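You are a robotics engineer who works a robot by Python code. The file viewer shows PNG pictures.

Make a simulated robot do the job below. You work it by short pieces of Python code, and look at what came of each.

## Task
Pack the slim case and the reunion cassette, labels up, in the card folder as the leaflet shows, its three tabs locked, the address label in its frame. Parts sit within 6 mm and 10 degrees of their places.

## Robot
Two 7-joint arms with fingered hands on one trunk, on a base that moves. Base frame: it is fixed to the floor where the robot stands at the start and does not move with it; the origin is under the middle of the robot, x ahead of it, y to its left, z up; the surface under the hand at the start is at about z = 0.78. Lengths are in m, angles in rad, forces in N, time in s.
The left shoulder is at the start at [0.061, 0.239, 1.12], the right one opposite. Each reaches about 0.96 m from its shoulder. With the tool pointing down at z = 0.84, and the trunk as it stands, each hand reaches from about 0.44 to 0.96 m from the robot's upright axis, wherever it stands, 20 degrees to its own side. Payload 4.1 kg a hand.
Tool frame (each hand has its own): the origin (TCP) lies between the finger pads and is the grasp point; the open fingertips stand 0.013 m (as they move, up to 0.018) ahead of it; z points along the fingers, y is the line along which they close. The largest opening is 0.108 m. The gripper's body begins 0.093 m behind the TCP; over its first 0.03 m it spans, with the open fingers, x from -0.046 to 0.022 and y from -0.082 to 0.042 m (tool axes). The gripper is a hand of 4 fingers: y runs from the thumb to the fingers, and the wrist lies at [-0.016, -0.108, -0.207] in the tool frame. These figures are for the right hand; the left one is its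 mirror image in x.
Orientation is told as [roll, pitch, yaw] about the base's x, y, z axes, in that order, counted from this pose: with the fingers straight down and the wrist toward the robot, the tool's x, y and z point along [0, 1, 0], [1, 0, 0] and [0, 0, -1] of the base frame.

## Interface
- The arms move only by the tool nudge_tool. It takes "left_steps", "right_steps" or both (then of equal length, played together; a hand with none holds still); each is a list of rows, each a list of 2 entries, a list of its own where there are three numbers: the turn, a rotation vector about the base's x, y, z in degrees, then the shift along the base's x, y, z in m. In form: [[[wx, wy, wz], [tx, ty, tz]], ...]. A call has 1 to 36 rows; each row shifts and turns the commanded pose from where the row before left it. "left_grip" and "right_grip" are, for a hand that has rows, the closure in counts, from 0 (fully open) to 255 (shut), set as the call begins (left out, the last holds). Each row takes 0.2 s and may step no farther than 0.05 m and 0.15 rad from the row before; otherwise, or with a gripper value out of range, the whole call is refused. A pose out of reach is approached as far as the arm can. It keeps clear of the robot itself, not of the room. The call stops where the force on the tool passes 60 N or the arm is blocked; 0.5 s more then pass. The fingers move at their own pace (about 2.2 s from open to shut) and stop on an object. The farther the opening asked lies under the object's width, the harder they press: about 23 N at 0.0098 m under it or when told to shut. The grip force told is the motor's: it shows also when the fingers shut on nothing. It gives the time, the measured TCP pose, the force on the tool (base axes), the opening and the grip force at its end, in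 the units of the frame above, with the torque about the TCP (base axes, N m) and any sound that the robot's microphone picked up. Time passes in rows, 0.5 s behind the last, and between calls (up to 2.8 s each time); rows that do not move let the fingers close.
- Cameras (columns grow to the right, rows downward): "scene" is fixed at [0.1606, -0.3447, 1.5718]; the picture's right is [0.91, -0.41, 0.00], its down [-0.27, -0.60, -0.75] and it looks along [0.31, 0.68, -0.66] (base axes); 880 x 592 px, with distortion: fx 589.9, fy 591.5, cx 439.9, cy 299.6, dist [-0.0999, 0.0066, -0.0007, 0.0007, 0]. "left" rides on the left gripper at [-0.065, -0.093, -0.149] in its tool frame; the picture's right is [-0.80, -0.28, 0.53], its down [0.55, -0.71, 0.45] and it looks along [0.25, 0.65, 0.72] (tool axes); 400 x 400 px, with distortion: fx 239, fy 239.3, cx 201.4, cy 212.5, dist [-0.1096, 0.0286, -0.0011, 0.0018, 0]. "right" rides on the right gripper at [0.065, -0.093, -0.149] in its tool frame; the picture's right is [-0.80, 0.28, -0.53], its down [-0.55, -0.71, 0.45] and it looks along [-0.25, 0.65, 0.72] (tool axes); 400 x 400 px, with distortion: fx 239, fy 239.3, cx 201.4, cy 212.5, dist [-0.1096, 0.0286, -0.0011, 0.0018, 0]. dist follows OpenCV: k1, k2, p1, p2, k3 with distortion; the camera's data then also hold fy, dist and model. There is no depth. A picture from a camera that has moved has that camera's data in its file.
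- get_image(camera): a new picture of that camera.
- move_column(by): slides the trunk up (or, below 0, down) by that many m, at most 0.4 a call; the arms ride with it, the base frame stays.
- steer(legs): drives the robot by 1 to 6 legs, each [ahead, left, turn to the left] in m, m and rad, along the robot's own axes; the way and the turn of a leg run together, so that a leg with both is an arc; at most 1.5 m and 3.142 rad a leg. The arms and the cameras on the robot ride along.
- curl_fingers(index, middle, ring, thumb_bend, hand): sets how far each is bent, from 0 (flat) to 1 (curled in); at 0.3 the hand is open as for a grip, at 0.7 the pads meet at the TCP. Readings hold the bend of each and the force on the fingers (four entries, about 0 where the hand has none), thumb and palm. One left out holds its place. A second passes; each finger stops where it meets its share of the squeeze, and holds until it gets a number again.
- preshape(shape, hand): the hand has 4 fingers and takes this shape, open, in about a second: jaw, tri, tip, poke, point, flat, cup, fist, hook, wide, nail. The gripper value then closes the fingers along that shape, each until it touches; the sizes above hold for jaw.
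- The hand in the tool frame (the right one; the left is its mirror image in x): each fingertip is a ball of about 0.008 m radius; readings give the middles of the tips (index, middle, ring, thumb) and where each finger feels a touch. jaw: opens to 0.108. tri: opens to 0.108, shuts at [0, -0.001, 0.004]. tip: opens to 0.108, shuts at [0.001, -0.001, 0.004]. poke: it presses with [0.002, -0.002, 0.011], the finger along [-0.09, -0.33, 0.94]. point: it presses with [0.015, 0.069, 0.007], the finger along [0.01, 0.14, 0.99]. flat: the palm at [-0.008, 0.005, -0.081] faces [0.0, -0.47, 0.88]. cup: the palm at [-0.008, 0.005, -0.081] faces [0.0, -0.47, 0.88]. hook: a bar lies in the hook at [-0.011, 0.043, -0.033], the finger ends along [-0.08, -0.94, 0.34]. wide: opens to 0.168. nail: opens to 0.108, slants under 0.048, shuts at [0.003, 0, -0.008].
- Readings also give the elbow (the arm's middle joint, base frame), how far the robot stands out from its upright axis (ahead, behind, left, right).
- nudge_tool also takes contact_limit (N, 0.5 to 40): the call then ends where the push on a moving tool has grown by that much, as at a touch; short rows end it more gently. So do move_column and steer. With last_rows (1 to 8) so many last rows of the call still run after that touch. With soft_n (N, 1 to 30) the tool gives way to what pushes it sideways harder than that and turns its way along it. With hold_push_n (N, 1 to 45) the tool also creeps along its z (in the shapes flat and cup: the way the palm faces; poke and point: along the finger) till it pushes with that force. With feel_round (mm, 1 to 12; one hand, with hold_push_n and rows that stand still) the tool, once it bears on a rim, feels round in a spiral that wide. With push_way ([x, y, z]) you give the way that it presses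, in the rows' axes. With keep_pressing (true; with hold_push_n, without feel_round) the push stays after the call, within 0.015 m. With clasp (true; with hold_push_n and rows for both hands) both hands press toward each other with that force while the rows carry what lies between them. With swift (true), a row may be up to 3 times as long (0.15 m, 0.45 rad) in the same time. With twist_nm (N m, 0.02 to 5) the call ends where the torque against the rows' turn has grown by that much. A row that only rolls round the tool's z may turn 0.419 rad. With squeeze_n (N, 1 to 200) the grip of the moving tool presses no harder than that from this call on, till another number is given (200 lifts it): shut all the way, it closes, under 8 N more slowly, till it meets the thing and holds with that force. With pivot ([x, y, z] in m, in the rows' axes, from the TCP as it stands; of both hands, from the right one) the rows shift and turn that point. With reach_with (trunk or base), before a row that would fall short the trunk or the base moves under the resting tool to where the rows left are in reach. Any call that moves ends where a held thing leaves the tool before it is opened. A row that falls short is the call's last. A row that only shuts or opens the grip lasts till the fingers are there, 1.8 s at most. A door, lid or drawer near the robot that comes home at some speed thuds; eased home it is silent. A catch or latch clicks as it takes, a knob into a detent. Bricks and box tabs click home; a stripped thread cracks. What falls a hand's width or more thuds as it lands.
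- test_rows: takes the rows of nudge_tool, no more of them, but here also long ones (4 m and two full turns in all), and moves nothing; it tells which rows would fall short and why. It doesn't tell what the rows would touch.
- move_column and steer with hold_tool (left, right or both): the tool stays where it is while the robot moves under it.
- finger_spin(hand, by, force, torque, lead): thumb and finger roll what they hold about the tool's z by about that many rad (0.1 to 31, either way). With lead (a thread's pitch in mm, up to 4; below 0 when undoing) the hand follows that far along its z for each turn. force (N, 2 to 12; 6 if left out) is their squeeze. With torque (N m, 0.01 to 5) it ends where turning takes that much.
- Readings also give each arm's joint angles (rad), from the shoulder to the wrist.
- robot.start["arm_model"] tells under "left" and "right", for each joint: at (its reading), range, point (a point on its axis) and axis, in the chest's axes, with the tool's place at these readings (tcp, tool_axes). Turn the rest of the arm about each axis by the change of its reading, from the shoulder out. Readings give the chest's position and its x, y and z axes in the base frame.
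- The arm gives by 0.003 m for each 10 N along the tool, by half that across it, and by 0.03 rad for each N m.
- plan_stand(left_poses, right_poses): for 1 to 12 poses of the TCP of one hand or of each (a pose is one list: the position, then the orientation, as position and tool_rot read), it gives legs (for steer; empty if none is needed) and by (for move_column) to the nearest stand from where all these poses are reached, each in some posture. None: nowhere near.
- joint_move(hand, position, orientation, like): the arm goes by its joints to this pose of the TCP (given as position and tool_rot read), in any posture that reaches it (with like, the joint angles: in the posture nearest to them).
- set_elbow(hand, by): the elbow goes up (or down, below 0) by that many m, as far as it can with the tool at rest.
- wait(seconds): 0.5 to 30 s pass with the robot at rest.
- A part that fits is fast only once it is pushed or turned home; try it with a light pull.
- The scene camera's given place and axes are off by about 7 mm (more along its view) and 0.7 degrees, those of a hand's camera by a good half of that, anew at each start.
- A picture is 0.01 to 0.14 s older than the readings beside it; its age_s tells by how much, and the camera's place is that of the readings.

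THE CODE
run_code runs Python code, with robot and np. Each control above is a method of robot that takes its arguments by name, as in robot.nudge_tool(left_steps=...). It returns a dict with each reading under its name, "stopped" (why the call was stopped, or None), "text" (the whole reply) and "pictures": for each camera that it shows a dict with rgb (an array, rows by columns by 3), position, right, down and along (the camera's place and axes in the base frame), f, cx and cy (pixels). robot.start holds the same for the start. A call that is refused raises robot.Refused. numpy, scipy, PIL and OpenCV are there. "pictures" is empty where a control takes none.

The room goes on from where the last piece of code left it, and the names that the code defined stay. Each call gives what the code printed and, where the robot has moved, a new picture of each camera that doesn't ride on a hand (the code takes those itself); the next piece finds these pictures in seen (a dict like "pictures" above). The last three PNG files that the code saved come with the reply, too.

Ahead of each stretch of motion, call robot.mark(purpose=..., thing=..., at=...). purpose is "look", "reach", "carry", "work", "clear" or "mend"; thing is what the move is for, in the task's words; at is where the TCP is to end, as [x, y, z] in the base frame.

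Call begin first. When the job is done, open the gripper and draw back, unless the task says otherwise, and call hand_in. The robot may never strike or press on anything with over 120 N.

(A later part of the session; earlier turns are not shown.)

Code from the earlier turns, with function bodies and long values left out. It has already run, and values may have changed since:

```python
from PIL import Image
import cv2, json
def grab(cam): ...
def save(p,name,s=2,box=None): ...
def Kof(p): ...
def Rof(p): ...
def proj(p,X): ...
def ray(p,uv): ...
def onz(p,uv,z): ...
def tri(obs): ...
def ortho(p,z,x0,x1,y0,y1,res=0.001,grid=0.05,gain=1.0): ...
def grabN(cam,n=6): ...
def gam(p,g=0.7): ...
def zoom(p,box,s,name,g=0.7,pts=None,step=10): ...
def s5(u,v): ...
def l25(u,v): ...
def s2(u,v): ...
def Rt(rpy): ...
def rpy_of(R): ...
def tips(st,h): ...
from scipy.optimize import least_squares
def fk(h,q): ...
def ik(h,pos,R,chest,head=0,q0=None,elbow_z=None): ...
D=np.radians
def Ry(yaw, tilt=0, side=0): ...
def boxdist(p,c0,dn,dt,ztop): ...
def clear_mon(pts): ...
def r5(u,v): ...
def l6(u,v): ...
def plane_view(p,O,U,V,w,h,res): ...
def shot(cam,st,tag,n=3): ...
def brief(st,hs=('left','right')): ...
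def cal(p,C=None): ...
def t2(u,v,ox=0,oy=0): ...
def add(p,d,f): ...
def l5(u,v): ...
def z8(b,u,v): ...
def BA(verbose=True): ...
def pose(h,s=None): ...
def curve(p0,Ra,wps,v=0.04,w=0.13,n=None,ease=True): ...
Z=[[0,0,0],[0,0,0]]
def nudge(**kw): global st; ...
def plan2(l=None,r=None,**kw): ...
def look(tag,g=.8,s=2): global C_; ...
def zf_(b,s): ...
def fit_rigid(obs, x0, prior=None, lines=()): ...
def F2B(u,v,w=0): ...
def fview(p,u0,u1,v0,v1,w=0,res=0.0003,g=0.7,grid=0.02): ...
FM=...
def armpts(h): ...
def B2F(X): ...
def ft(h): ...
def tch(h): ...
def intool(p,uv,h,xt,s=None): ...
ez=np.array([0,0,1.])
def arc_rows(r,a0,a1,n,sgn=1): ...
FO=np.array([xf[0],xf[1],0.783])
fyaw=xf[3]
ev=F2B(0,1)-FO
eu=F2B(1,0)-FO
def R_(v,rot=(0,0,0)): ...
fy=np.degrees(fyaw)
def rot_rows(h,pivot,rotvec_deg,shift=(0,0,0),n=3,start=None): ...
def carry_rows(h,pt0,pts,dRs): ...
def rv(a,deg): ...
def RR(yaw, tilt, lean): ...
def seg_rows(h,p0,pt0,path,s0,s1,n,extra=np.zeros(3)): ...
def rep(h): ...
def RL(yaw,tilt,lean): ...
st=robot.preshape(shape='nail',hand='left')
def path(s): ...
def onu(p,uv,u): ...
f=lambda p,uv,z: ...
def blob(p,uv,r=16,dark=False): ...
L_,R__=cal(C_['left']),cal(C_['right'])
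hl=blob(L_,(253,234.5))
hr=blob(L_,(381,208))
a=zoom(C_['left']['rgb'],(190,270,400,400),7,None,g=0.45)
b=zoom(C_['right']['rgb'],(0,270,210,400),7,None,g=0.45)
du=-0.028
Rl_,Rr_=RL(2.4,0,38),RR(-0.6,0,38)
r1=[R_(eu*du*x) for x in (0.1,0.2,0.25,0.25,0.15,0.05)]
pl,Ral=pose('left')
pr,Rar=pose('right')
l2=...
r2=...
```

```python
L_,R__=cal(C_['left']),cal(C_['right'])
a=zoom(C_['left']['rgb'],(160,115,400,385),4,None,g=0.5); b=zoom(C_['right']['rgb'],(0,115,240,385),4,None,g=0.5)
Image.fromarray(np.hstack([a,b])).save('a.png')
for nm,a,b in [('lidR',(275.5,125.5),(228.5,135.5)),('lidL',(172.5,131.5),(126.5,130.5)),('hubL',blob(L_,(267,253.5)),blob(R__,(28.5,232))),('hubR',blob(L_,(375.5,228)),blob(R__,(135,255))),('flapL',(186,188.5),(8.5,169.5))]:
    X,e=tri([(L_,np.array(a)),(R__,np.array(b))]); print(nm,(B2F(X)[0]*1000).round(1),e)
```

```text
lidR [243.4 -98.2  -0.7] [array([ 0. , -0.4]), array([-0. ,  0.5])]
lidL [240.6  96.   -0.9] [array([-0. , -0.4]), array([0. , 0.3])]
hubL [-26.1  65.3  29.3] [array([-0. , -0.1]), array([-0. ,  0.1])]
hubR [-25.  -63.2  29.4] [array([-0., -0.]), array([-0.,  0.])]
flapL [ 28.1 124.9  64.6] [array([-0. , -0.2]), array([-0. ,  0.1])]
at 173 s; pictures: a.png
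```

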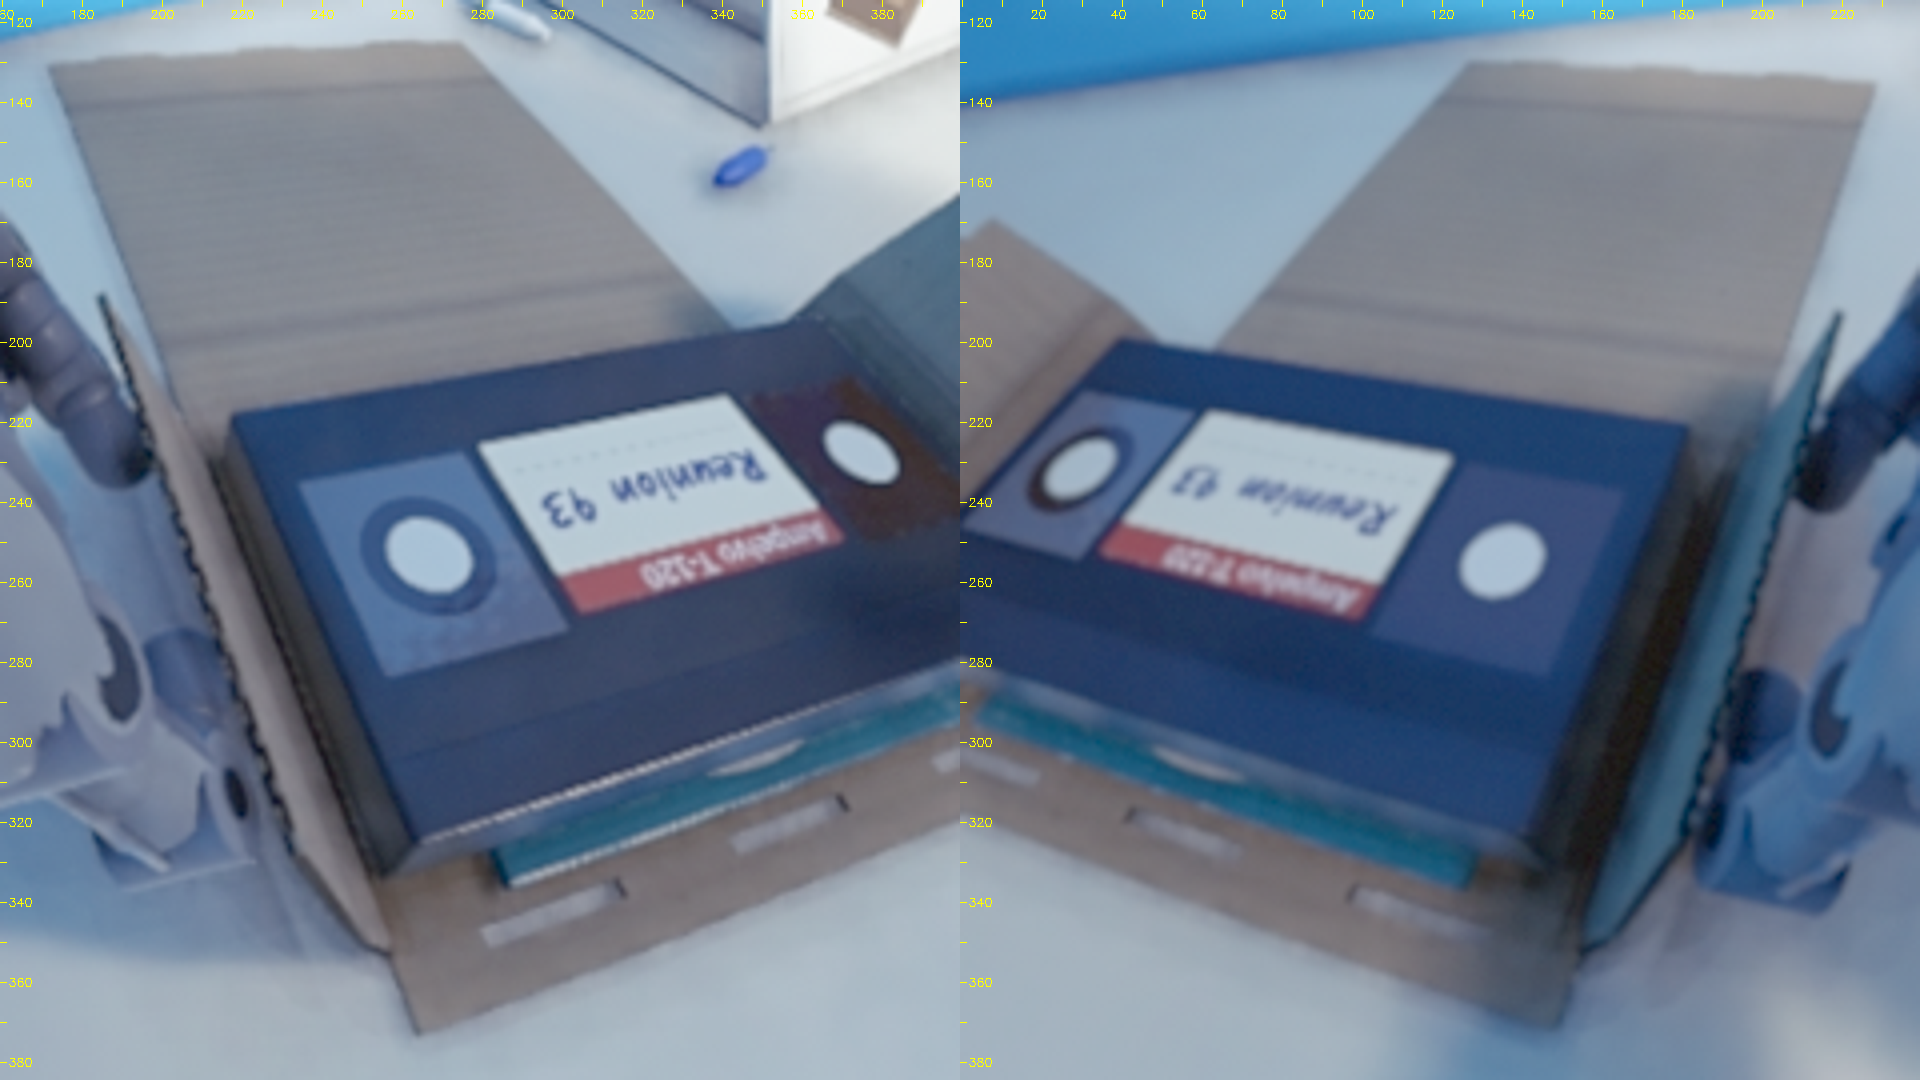

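```python
def fit2d(obs):
    def fn(x): return np.concatenate([proj(cal(p),np.array([x[0],x[1],0.7822])+rv(ez,x[2]).apply(np.array(M)))[0]-np.array(uv) for p,M,uv in obs])
    s=least_squares(fn,[FO[0],FO[1],np.degrees(fyaw)],x_scale=[.001,.001,.5]); return s.x,s.fun.round(1)
def setframe(x):
    global FO,fyaw,eu,ev,fy
    FO=np.array([x[0],x[1],0.783]); fyaw=D(x[2]); fy=x[2]; eu=np.array([np.cos(fyaw),np.sin(fyaw),0]); ev=np.array([-np.sin(fyaw),np.cos(fyaw),0])
cl,cr=C_['left'],C_['right']
x,res=fit2d([(cl,FM['frL'],(264,373)),(cl,FM['sL1'],(280,349)),(cl,FM['sL2'],(315,336.5)),(cl,FM['sM1'],(343,325.5)),(cl,FM['sM2'],(370.5,315)),(cl,FM['lidL'],(172.5,131.5)),(cl,FM['lidR'],(275.5,125.5)),
 (cr,FM['frR'],(149.5,371.5)),(cr,FM['sR1'],(97,338)),(cr,FM['sR2'],(134,349)),(cr,FM['sM1'],(41,318)),(cr,FM['sM2'],(70,328)),(cr,FM['lidL'],(126.5,130.5)),(cr,FM['lidR'],(228.5,135.5))])
print(x,res); setframe(x)
def flap_pts(sg,R):
    pts=[(F2B(0,sg*0.112,0.054),R)]
    for ph in [0,25,50,75,93]:
        a=D(ph); rho=0.026-0.003*ph/90; off=0.0025 if ph<90 else 0.001
        pts.append((F2B(0,sg*(0.0945-rho*np.sin(a)+off*np.cos(a)),0.0325+rho*np.cos(a)+off*np.sin(a)),R))
    return pts
Rl_,Rr_=RL(fy+1.5,0,38),RR(fy-1.5,0,38)
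kw=plan2(l=flap_pts(1,Rl_),r=flap_pts(-1,Rr_),v=0.006,w=0.07)
print(len(kw['left_steps']),robot.test_rows(**kw)['text'][:200])
robot.mark(purpose='work',thing='both side flaps of the card folder',at=flap_pts(-1,Rr_)[-1][0].tolist())
nudge(left_steps=kw['left_steps']+[Z]*2,right_steps=kw['right_steps']+[Z]*2); rep('left'); rep('right'); print(clear_mon(armpts('left')),B2F(pose('left')[0]),B2F(pose('right')[0]))
look('c22')
```

```text
[0.38466435 0.55233543 1.31100513] [ 2.9 -0.4  1.9 -0.7  0.5 -0.4  0.7 -0.2  0.3 -0.4 -0.3 -1.1 -0.4 -0.6
 -3.  -0.4  0.5 -0.6 -3.3 -0.7  0.9 -0.3 -0.8 -0.5  0.5 -0.3 -0.1  0.2]
15 every row is in reach
left fingertips at the last pose, as now bent (base frame): [[0.407, 0.628, 0.822], [0.378, 0.661, 0.85], [0.373, 0.679, 0.846], [0.359, 0.627, 0.823]]
right fingertips at the la
176.9 None [-37.8   1.    2.8] F [0.67 0.91 5.77] ff [5.2, 0.0, 0.0, 0.0, 0.9, 0.0] 
   tips [22.0, 73.7, 41.7] [-23.8, 74.9, 43.5] touch [[18.6, 72.6, 32.8], None, None, [-18.8, 72.6, 33.7]]
176.9 None [38.   1.  -0.2] F [ 1.11 -1.11  5.65] ff [4.0, 0.0, 0.0, 0.1, 2.7, 0.0] 
   tips [26.7, -72.1, 43.2] [-25.8, -73.2, 43.5] touch [[22.1, -72.2, 34.3], None, None, [-21.3, -72.2, 34.6]]
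0.1261913544089157 [[-0.00097666  0.06940509  0.0361    ]] [[ 0.00037625 -0.06816188  0.0372    ]]
at 177 s; pictures: scene, hands.png
```

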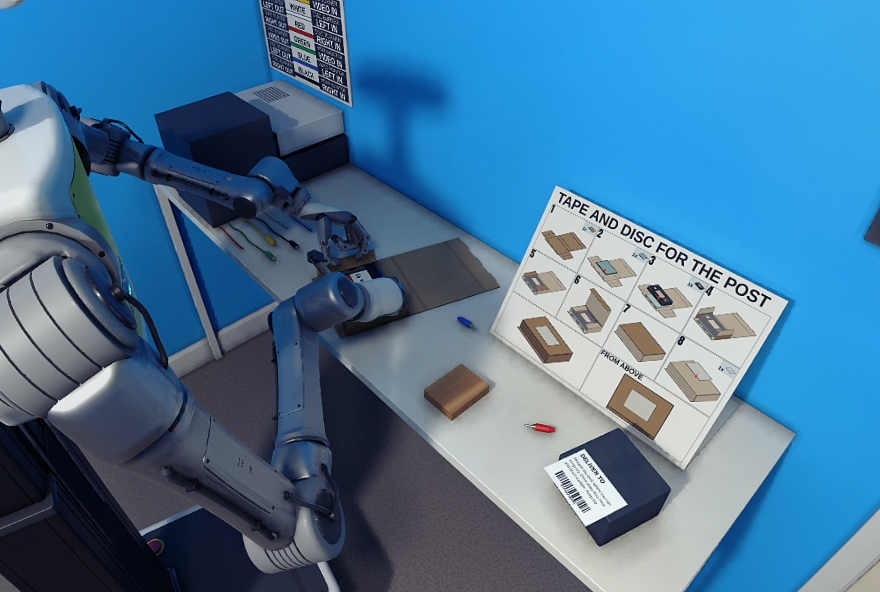

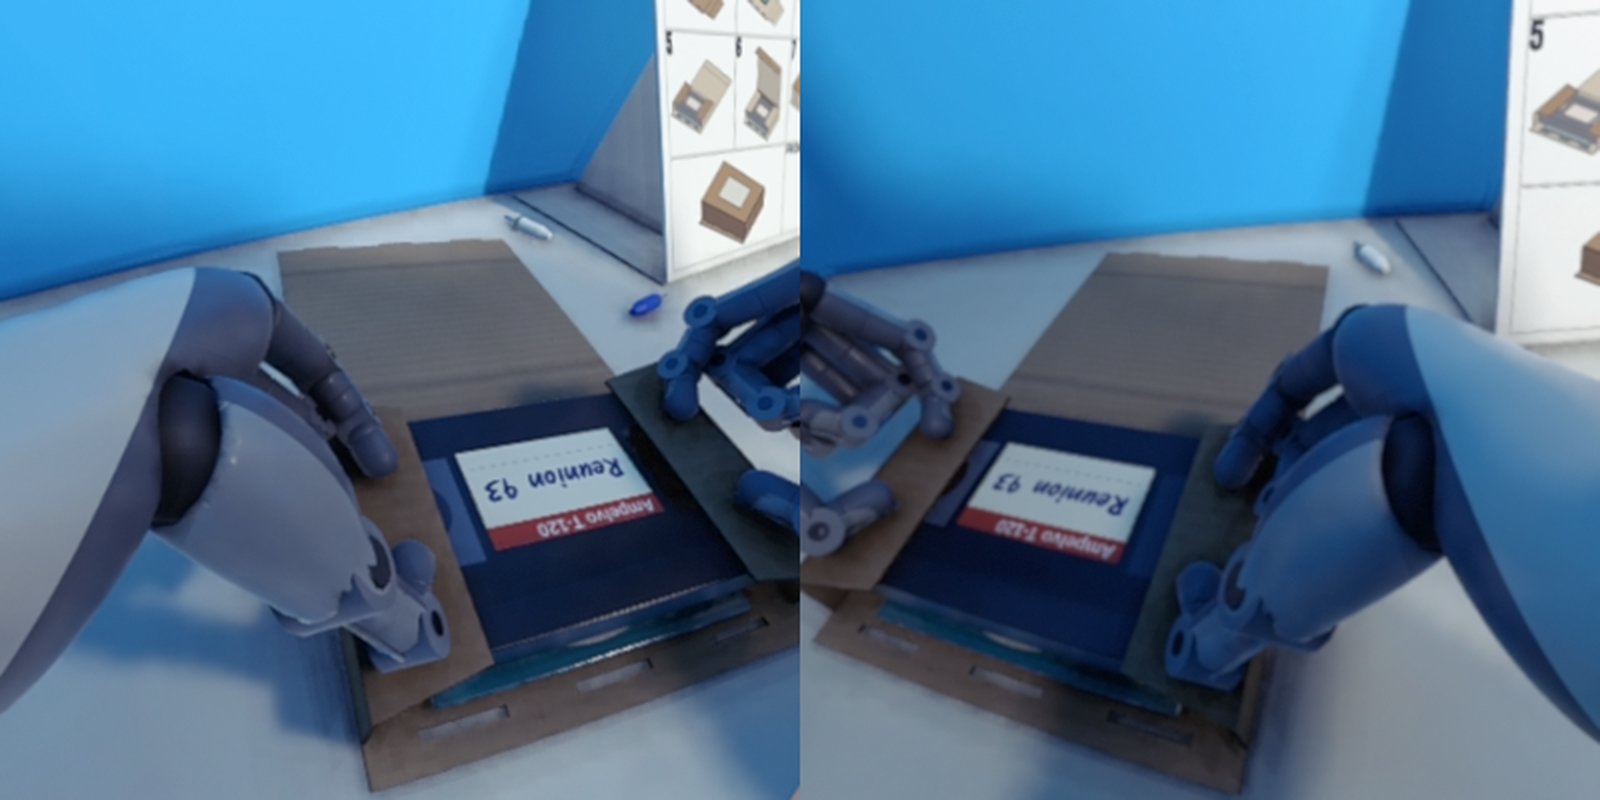

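```python
def crease_rows(sg): return [R_(-ez*0.002),R_(sg*ev*0.002-ez*0.002),R_(sg*ev*0.004-ez*0.001),R_(sg*ev*0.004-ez*0.0005),R_(sg*ev*0.003)]+[Z]*3
robot.mark(purpose='work',thing='both side flaps of the card folder',at=F2B(0,-0.081,0.033).tolist())
nudge(left_steps=crease_rows(1),right_steps=crease_rows(-1)); rep('left'); rep('right'); print(B2F(pose('left')[0]),B2F(pose('right')[0]))
look('c23')
```

```text
179.0 None [-37.8   0.9   2.6] F [-1.7  -1.41 15.42] ff [5.2, 0.0, 0.1, 0.0, 10.8, 0.0] 
   tips [23.8, 86.4, 41.4] [-22.0, 88.4, 42.0] touch [[20.5, 86.6, 32.1], None, None, [-17.2, 87.1, 32.8]]
179.0 None [38.2  0.6 -0.1] F [ 1.77  0.71 14.75] ff [9.2, 0.0, 0.0, 0.0, 7.0, 0.1] 
   tips [24.8, -86.1, 41.3] [-26.3, -86.8, 41.2] touch [[22.1, -85.4, 32.3], None, None, [-21.2, -86.0, 31.5]]
[[0.00083182 0.08286723 0.0346    ]] [[-0.00013486 -0.08175374  0.0351    ]]
at 179 s; pictures: scene, hands.png
```

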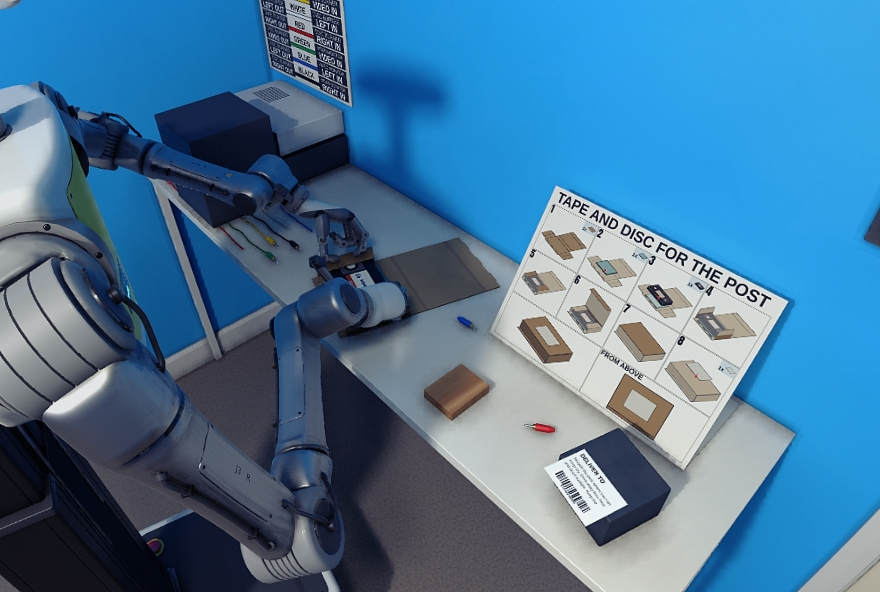

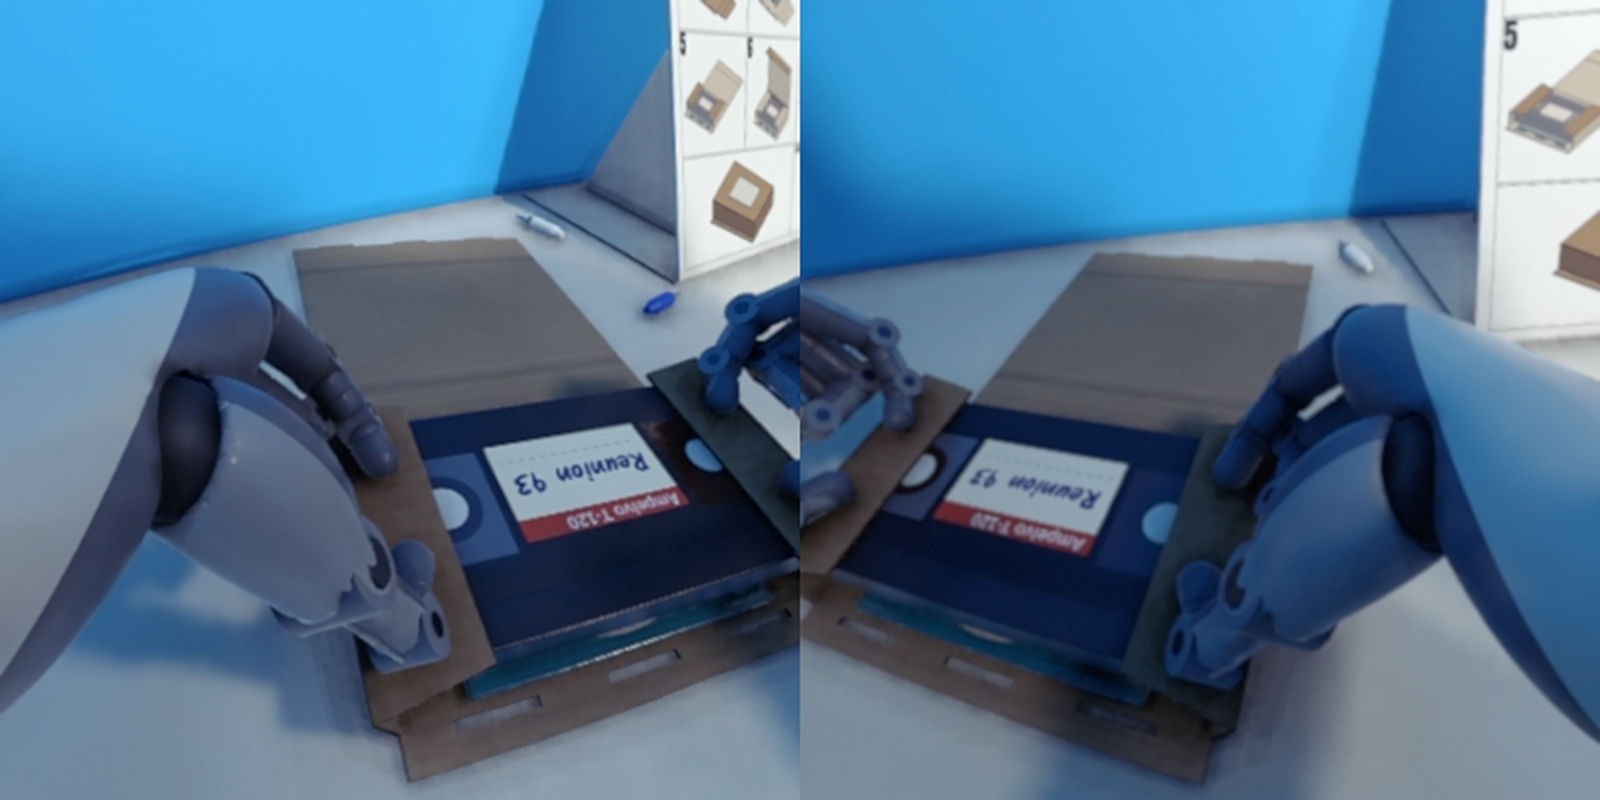

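```python
ch=np.array(st['chest position'])
for nm,P,R in [('bite',F2B(0.255,-0.031,0.002),Ry(fy+3,10)),('bite yaw15',F2B(0.255,-0.031,0.002),Ry(fy+15,10)),('45',F2B(0.19,-0.031,0.145),Ry(fy+3,5)),('lip',F2B(0.215,-0.031,0.012),Ry(fy+3,-23)),('90',F2B(0.05,0,0.145),Ry(fy+3,0)),('135',F2B(-0.035,0,0.105),Ry(fy+3,0)),('170',F2B(-0.06,-0.03,0.05),RR(fy,0,20))]:
    for ez_ in [0.9,0.97,1.04]:
        q,e1,e2,pts=ik('right',P,R,ch,0.124,q0=st['right_joint angles'],elbow_z=ez_)
        print(nm,ez_,q.round(2),round(e1,4),round(e2,3),pts[3].round(2),pts[5].round(2))
n_=np.array([0.944,0.33,0])
print([round(n_@F2B(0.271,v,0),3) for v in (-0.08,-0.031,0,0.097)])
# wall foot from the two hand cameras
L_,R__=cal(C_['left']),cal(C_['right'])
for p,uv in [(L_,[(125,119),(200,103.5),(245,97)]),(R__,[(30,135),(150,120),(270,109)])]:
    X=onz(p,uv,0.78); print(X.round(3),(X@n_).round(3))
```

```text
bite 0.9 [ 1.34 -0.21 -1.94  0.34  1.45 -0.77  1.16] 0.0115 0.052 [0.3  0.3  1.12] [0.55 0.49 1.01]
bite 0.97 [ 1.35 -0.21 -1.98  0.35  1.48 -0.76  1.16] 0.0115 0.052 [0.3  0.3  1.13] [0.55 0.49 1.01]
bite 1.04 [ 1.36 -0.21 -2.01  0.36  1.51 -0.75  1.17] 0.0115 0.052 [0.3  0.3  1.13] [0.55 0.49 1.01]
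bite yaw15 0.9 [ 1.33 -0.19 -1.83  0.35  1.43 -0.72  0.89] 0.0098 0.044 [0.3  0.29 1.12] [0.56 0.48 1.01]
bite yaw15 0.97 [ 1.34 -0.19 -1.87  0.35  1.47 -0.71  0.9 ] 0.0098 0.044 [0.3  0.29 1.12] [0.56 0.48 1.01]
bite yaw15 1.04 [ 1.35 -0.19 -1.91  0.36  1.5  -0.7   0.9 ] 0.0098 0.044 [0.3  0.29 1.13] [0.56 0.48 1.01]
45 0.9 [ 0.95 -0.31 -0.42  1.03 -0.16 -1.52  0.83] 0.0004 0.002 [0.25 0.28 1.04] [0.49 0.5  1.14]
45 0.97 [ 0.95 -0.31 -0.42  1.03 -0.16 -1.52  0.83] 0.0002 0.001 [0.25 0.28 1.04] [0.49 0.5  1.14]
45 1.04 [ 0.97 -0.24 -0.54  1.05 -0.04 -1.54  0.91] 0.0 0.0 [0.27 0.27 1.05] [0.49 0.5  1.14]
lip 0.9 [ 0.66 -0.3  -0.59  0.76 -0.84 -0.88  1.32] 0.0002 0.001 [0.19 0.26 0.97] [0.42 0.5  0.94]
lip 0.97 [ 0.71 -0.23 -0.77  0.79 -0.68 -0.94  1.4 ] 0.0 0.0 [0.21 0.24 0.97] [0.42 0.5  0.94]
lip 1.04 [ 1.01  0.   -1.53  0.93 -0.05 -1.12  1.83] 0.0 0.0 [0.3  0.2  1.04] [0.42 0.5  0.94]
90 0.9 [ 0.66 -0.35 -0.76  1.43 -0.32 -1.74  0.98] 0.0001 0.001 [0.18 0.27 0.97] [0.33 0.53 1.13]
90 0.97 [ 0.67 -0.35 -0.76  1.43 -0.31 -1.74  0.98] 0.0 0.0 [0.18 0.27 0.97] [0.33 0.53 1.13]
90 1.04 [ 0.99 -0.03 -1.15  1.57  0.26 -1.79  1.49] 0.0 0.0 [0.3  0.2  1.04] [0.33 0.53 1.13]
135 0.9 [ 0.45 -0.35 -0.96  1.56 -0.43 -1.78  1.05] 0.0001 0.0 [0.12 0.26 0.94] [0.24 0.53 1.09]
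135 0.97 [ 0.73 -0.14 -1.19  1.65 -0.02 -1.89  1.43] 0.0 0.0 [0.22 0.21 0.97] [0.24 0.53 1.09]
135 1.04 [ 1.01 -0.   -1.39  1.73  0.34 -1.86  1.78] 0.0 0.0 [0.3  0.2  1.04] [0.24 0.53 1.09]
170 0.9 [ 0.4   0.01 -1.18  1.83 -0.23 -1.55  1.53] 0.0 0.0 [0.15 0.13 0.9 ] [0.22 0.43 1.02]
170 0.97 [ 0.74  0.18 -1.46  1.89  0.02 -1.58  1.96] 0.0 0.0 [0.26 0.1  0.97] [0.22 0.43 1.02]
170 1.04 [ 0.99  0.23 -1.66  1.92  0.17 -1.53  2.25] 0.0 0.0 [0.32 0.11 1.04] [0.22 0.43 1.02]
[np.float64(0.779), np.float64(0.794), np.float64(0.803), np.float64(0.833)]
[[0.682 0.689 0.78 ]
 [0.731 0.55  0.78 ]
 [0.76  0.446 0.78 ]] [0.871 0.871 0.864]
[[0.603 0.904 0.78 ]
 [0.682 0.664 0.78 ]
 [0.758 0.446 0.78 ]] [0.867 0.863 0.863]
at 179 s; pictures: none, as the robot has not moved
```

```python
for nm,P,R in [('bite',F2B(0.255,-0.04,0.002),Ry(fy,10)),('45',F2B(0.19,-0.04,0.145),Ry(fy,5)),('lip',F2B(0.215,-0.04,0.012),Ry(fy,-23)),('90',F2B(0.05,-0.03,0.145),RL(fy,0,10)),('135',F2B(-0.035,-0.03,0.105),RL(fy,0,25)),('170',F2B(-0.06,-0.02,0.05),RL(fy,0,35))]:
    for ez_ in [1.0,1.1]:
        q,e1,e2,pts=ik('left',P,R,ch,0.124,q0=st['left_joint angles'],elbow_z=ez_)
        print(nm,ez_,q.round(2),round(e1,4),round(e2,3),pts[3].round(2),pts[5].round(2),round(clear_mon(pts),3))
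```

```text
bite 1.0 [ 0.8   0.15 -0.46  0.99  0.3  -1.2   0.45] 0.0 0.0 [0.23 0.59 1.  ] [0.57 0.53 1.01] 0.365
bite 1.1 [ 1.05  0.48 -1.32  1.12  0.85 -0.93  0.95] 0.0 0.0 [0.27 0.68 1.1 ] [0.57 0.53 1.01] 0.306
45 1.0 [ 0.73  0.36 -0.55  1.66  0.39 -1.59  0.66] 0.0 0.0 [0.21 0.67 1.  ] [0.49 0.53 1.14] 0.28
45 1.1 [ 0.94  0.68 -0.99  1.73  0.68 -1.35  1.04] 0.0 0.0 [0.23 0.75 1.1 ] [0.49 0.53 1.14] 0.227
lip 1.0 [ 0.65  0.58 -1.14  1.45 -0.25 -0.82  1.47] 0.0 0.0 [0.16 0.74 1.  ] [0.42 0.53 0.94] 0.204
lip 1.1 [ 0.98  0.7  -1.67  1.47 -0.22 -0.86  1.99] 0.0 0.0 [0.23 0.76 1.1 ] [0.42 0.53 0.94] 0.222
90 1.0 [ 0.48  0.72 -0.69  2.23  0.47 -1.46  1.05] 0.0 0.0 [0.1  0.79 1.  ] [0.33 0.57 1.13] 0.154
90 1.1 [ 0.7   0.97 -1.04  2.25  0.51 -1.25  1.36] 0.0 0.0 [0.13 0.85 1.1 ] [0.33 0.57 1.13] 0.136
135 1.0 [ 0.18  0.88 -0.69  2.37  0.44 -1.1   1.17] 0.0 0.0 [-0.02  0.84  1.  ] [0.24 0.62 1.07] 0.182
135 1.1 [ 0.45  1.14 -1.09  2.36  0.29 -0.87  1.57] 0.0 0.0 [0.03 0.89 1.1 ] [0.24 0.62 1.07] 0.154
170 1.0 [ 0.01  0.91 -0.67  2.26  0.48 -0.74  1.12] 0.0 0.0 [-0.08  0.84  1.  ] [0.21 0.66 0.99] 0.201
170 1.1 [ 0.34  1.18 -1.19  2.19  0.02 -0.48  1.81] 0.0 0.0 [-0.   0.9  1.1] [0.21 0.66 0.99] 0.156
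at 179 s; pictures: none, as the robot has not moved
```

```python
p0,Ra=pose('right'); N0=F2B(0,-0.0857,0.032)
def path(s): return -eu*0.026*s+ev*0.002*s, rv(eu,9*s)
rows=[R_(ez*0.0025),R_(ez*0.0015)]+seg_rows('right',p0,N0,path,0,1,5)
robot.mark(purpose='work',thing='right side flap of the card folder (hold it down)',at=F2B(-0.026,-0.080,0.035).tolist())
nudge(right_steps=rows); rep('right')
nudge(right_steps=[R_(-ez*0.003),R_(-ez*0.002)]+[Z]*3,hold_push_n=22,push_way=[0,0,-1],keep_pressing=True); rep('right'); print(st.get('right_still pressing with'),st['right_grip_width'])
look('c24')
```

```text
180.8 None [47.   1.1  0.3] F [3.  0.  8.1] ff [5.5, 0.0, 0.1, 0.0, 2.2, 0.1] 
   tips [0.5, -86.2, 41.1] [-51.4, -86.7, 40.8] touch [[-3.3, -84.5, 31.2], None, None, [-46.0, -85.4, 31.7]]
182.1 None [47.4  1.   0.3] F [ 3.12  0.68 23.08] ff [10.7, 0.0, 0.1, 0.0, 12.6, 0.1] 
   tips [1.0, -84.6, 39.5] [-51.2, -86.1, 40.4] touch [[-2.3, -82.5, 31.3], None, None, [-46.1, -83.9, 30.3]]
22 0.0378
at 182 s; pictures: scene, hands.png
```

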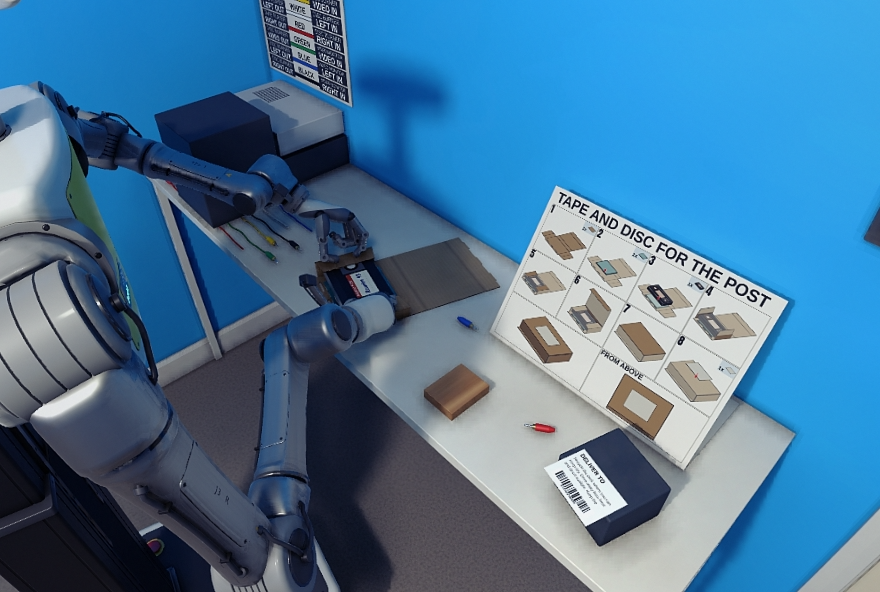

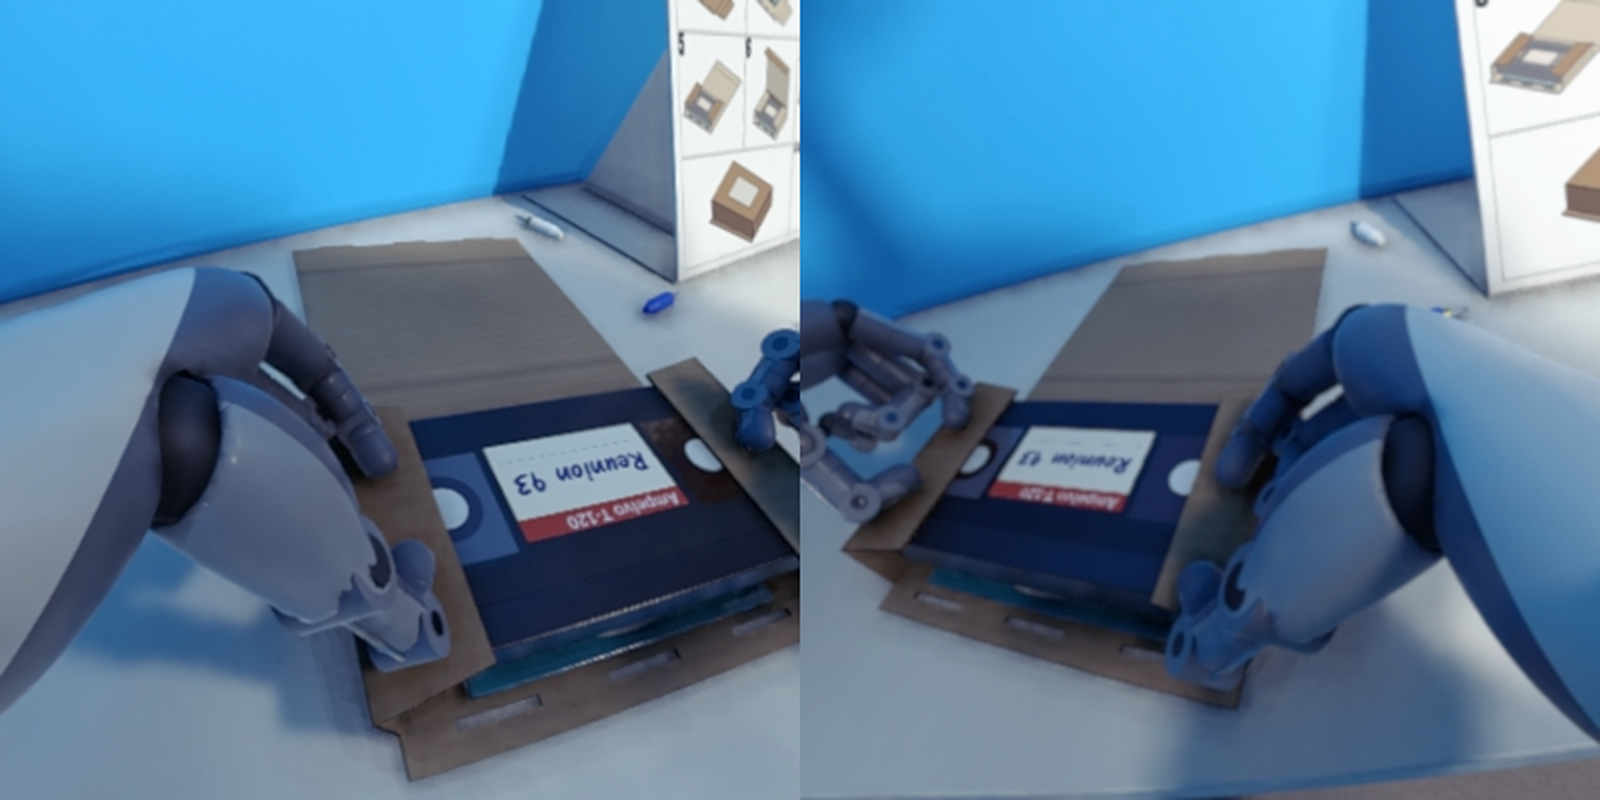

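```python
Rb=Ry(fy,10)
tg=F2B(0.259,-0.034,0.011)
wps=[(F2B(0.001,0.092,0.046),None),(F2B(0.006,0.098,0.066),RL(fy,0,36)),(F2B(0.06,0.075,0.092),RL(fy,2,26)),(F2B(0.17,0.0,0.075),RL(fy,7,8)),(F2B(0.245,-0.032,0.032),Rb),(tg,Rb)]
p0,Ra=pose('left')
r1=curve(p0-ez*0.004,Ra,wps[:2],v=0.011,w=0.1,n=4,ease=False)
r2=curve(wps[1][0],wps[1][1],wps[2:],v=0.028,w=0.11)
print(len(r1+r2),robot.test_rows(left_steps=r1+r2)['text'])
robot.mark(purpose='reach',thing='lid of the card folder',at=tg.tolist())
nudge(left_steps=r1+r2); rep('left'); rep('right'); print(B2F(pose('left')[0]),st['left_grip_width'],st['left_fingertips'],st.get('right_still pressing with'))
look('c25')
```

```text
17 every row is in reach
left fingertips at the last pose, as now bent (base frame): [[0.668, 0.524, 0.793], [0.649, 0.534, 0.841], [0.646, 0.552, 0.85], [0.623, 0.524, 0.803]]
186.7 None [ 0.2 10.1  1.7] F [0.8 0.5 0.1] ff [0.0, 0.1, 0.0, 0.0, 0.1, 0.1] 
   tips [282.8, -32.7, 11.2] [238.0, -33.2, 19.8] touch []
186.7 None [47.3  1.   0.6] F [ 1.  -0.1 23.7] ff [8.9, 0.0, 0.0, 0.0, 13.6, 0.0] 
   tips [-0.9, -86.3, 41.6] [-51.6, -87.5, 41.3] touch [[-3.7, -83.9, 32.5], None, None, [-47.5, -84.2, 31.8]]
[[ 0.25906055 -0.03247107  0.0075    ]] 0.0311 [[-0.0004, 0.0227, -0.0078], [0.0091, -0.0039, -0.0501], [0.0271, -0.0078, -0.0596], [-0.0006, -0.0229, -0.0084]] 22
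at 187 s; pictures: scene, hands.png
```

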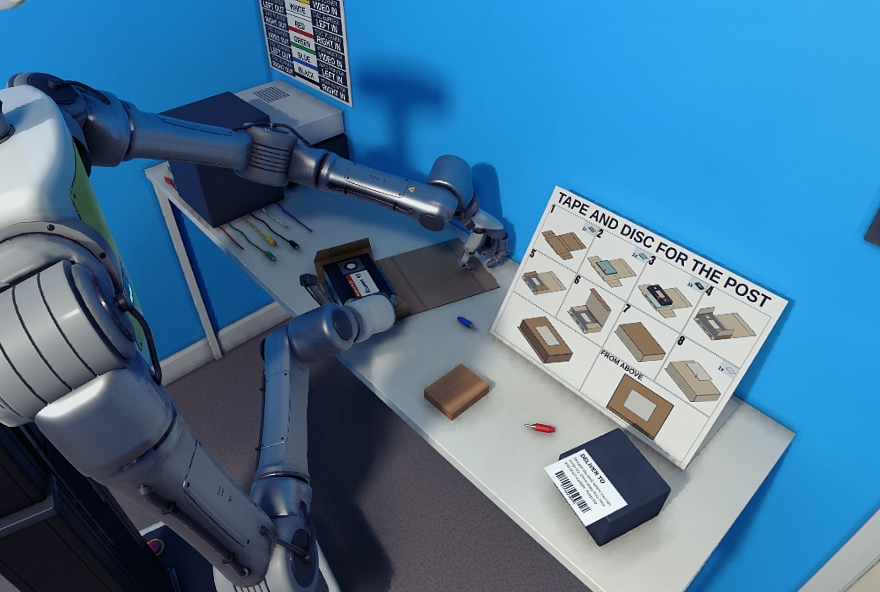

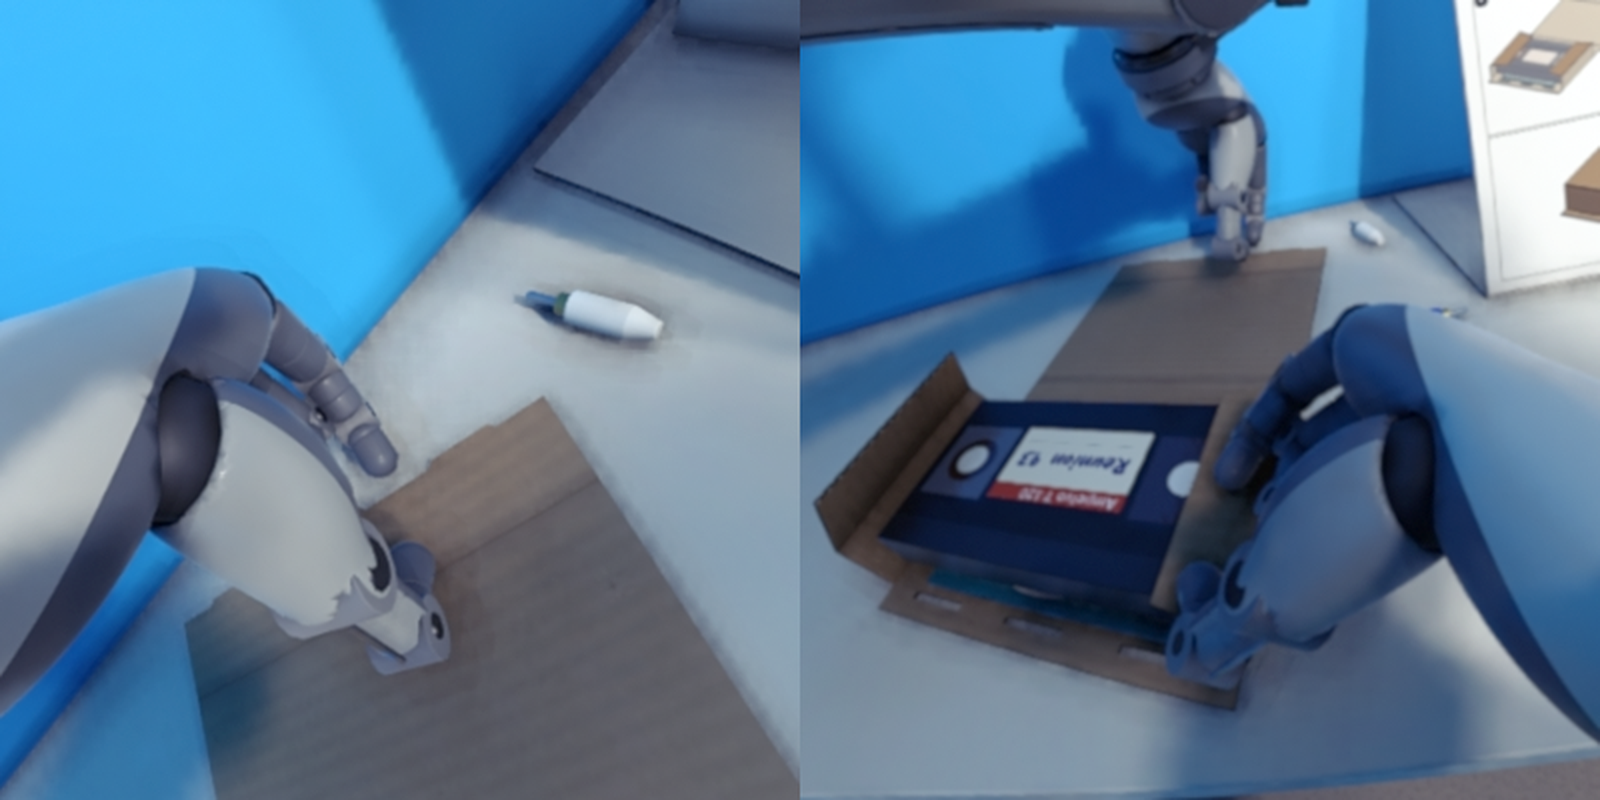

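```python
L_,R__=cal(C_['left']),cal(C_['right'])
print('edge',f(L_,[(271.5,198.5),(249,212),(213,231),(215,235),(190,249),(298.5,239)],0.7822).tolist())
print('flap',onu(R__,[(75.5,176.5)],0.0565).tolist(),onu(R__,[(8,252)],-0.0565).tolist(),onu(R__,[(19,274),(46,290.5)],-0.0645).tolist(),onu(R__,[(84,193)],0.0645).tolist())
print('hubL',f(R__,[blob(R__,(85,230),12)],0.812).tolist())
a=zoom(C_['left']['rgb'],(160,170,320,290),6,None,g=0.6); b=zoom(C_['right']['rgb'],(0,170,160,320),6,None,g=0.6)
Image.fromarray(np.vstack([a,b])).save('a.png')
```

```text
edge [[272.5, -97.3, -0.8], [273.2, -78.4, -0.8], [276.2, -47.0, -0.8], [272.4, -47.1, -0.8], [273.9, -23.2, -0.8], [237.4, -97.1, -0.8]]
flap [[56.5, 102.8, 59.9]] [[-56.5, 105.1, 58.2]] [[-64.5, 114.6, 28.3], [-64.5, 103.1, -3.4]] [[64.5, 120.1, 25.4]]
hubL [[0.8, 64.9, 29.0]]
at 187 s; pictures: a.png
```

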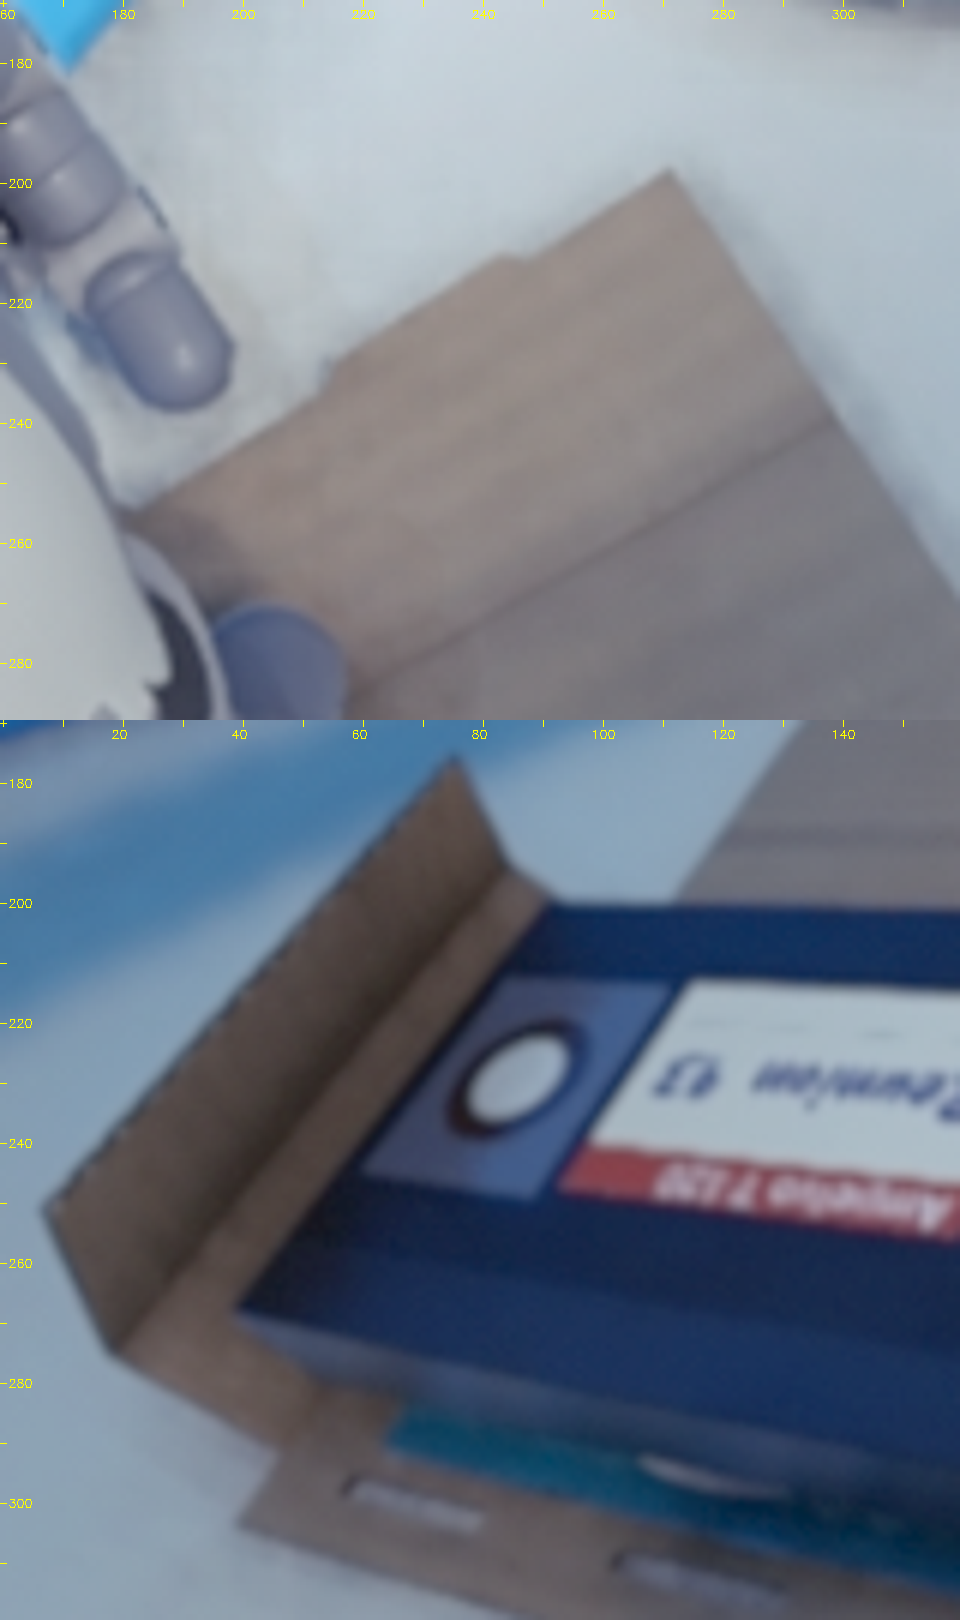

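```python
def wing_pts(sg,tw,be,h=0.0975):
    a=D(tw); b=D(tw+be); c=np.array([h+0.0345*np.cos(a),-0.001+0.0345*np.sin(a)]); t=c+0.0395*np.array([np.cos(b),np.sin(b)])
    return dict(hn=(-0.0645,sg*h,0),cn=(-0.0645,sg*c[0],c[1]),cf=(0.0645,sg*c[0],c[1]),tn=(-0.0565,sg*t[0],t[1]),tf=(0.0565,sg*t[0],t[1]))
cr=C_['right']
def fn(x):
    W=wing_pts(1,x[3],x[4]); obs=[(W['tf'],(75.5,176.5)),(W['tn'],(7.5,251.5)),(W['cn'],(19,274)),(W['cf'],(84,193)),(W['hn'],(46,290.5)),((-0.0785,0.0995,0),(39.5,303.5)),(FM['sL1'],(57,298)),(FM['sL2'],(80.5,303.5)),(FM['sM1'],(102,309.5)),(FM['sM2'],(131,316)),(FM['lidR'],(263,124)),(FM['lidL'],(160,133))]
    return np.concatenate([proj(cal(cr),np.array([x[0],x[1],0.7822])+rv(ez,x[2]).apply(np.array(M)))[0]-np.array(uv) for M,uv in obs])
s=least_squares(fn,[FO[0],FO[1],fy,62,60],x_scale=[.001,.001,.5,1,1]); print(s.x,s.fun.round(1),B2F(np.r_[s.x[:2],0.783])*1000); print(wing_pts(1,*s.x[3:]))
zoom(C_['scene']['rgb'],(290,215,420,345),8,'a.png',g=0.6);
```

```text
[ 0.38319056  0.55199664  1.33935337 55.21060247 61.08342907] [ 0.3 -0.6 -0.1  0.2 -1.1  1.8  0.6  0.1  1.   1.1 -1.7 -0.4  1.  -1.3
 -0.7 -0.7  0.8 -0.5 -0.3  0.2 -0.5 -0.2  0.9 -0.2] [[-1.48116012 -0.30498328  0.        ]]
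{'hn': (-0.0645, 0.0975, 0), 'cn': (-0.0645, np.float64(0.11718437540292435), np.float64(0.027333290754812556)), 'cf': (0.0645, np.float64(0.11718437540292435), np.float64(0.027333290754812556)), 'tn': (-0.0565, np.float64(0.0996867522212028), np.float64(0.06274632766200933)), 'tf': (0.0565, np.float64(0.0996867522212028), np.float64(0.06274632766200933))}
at 187 s; pictures: a.png
```

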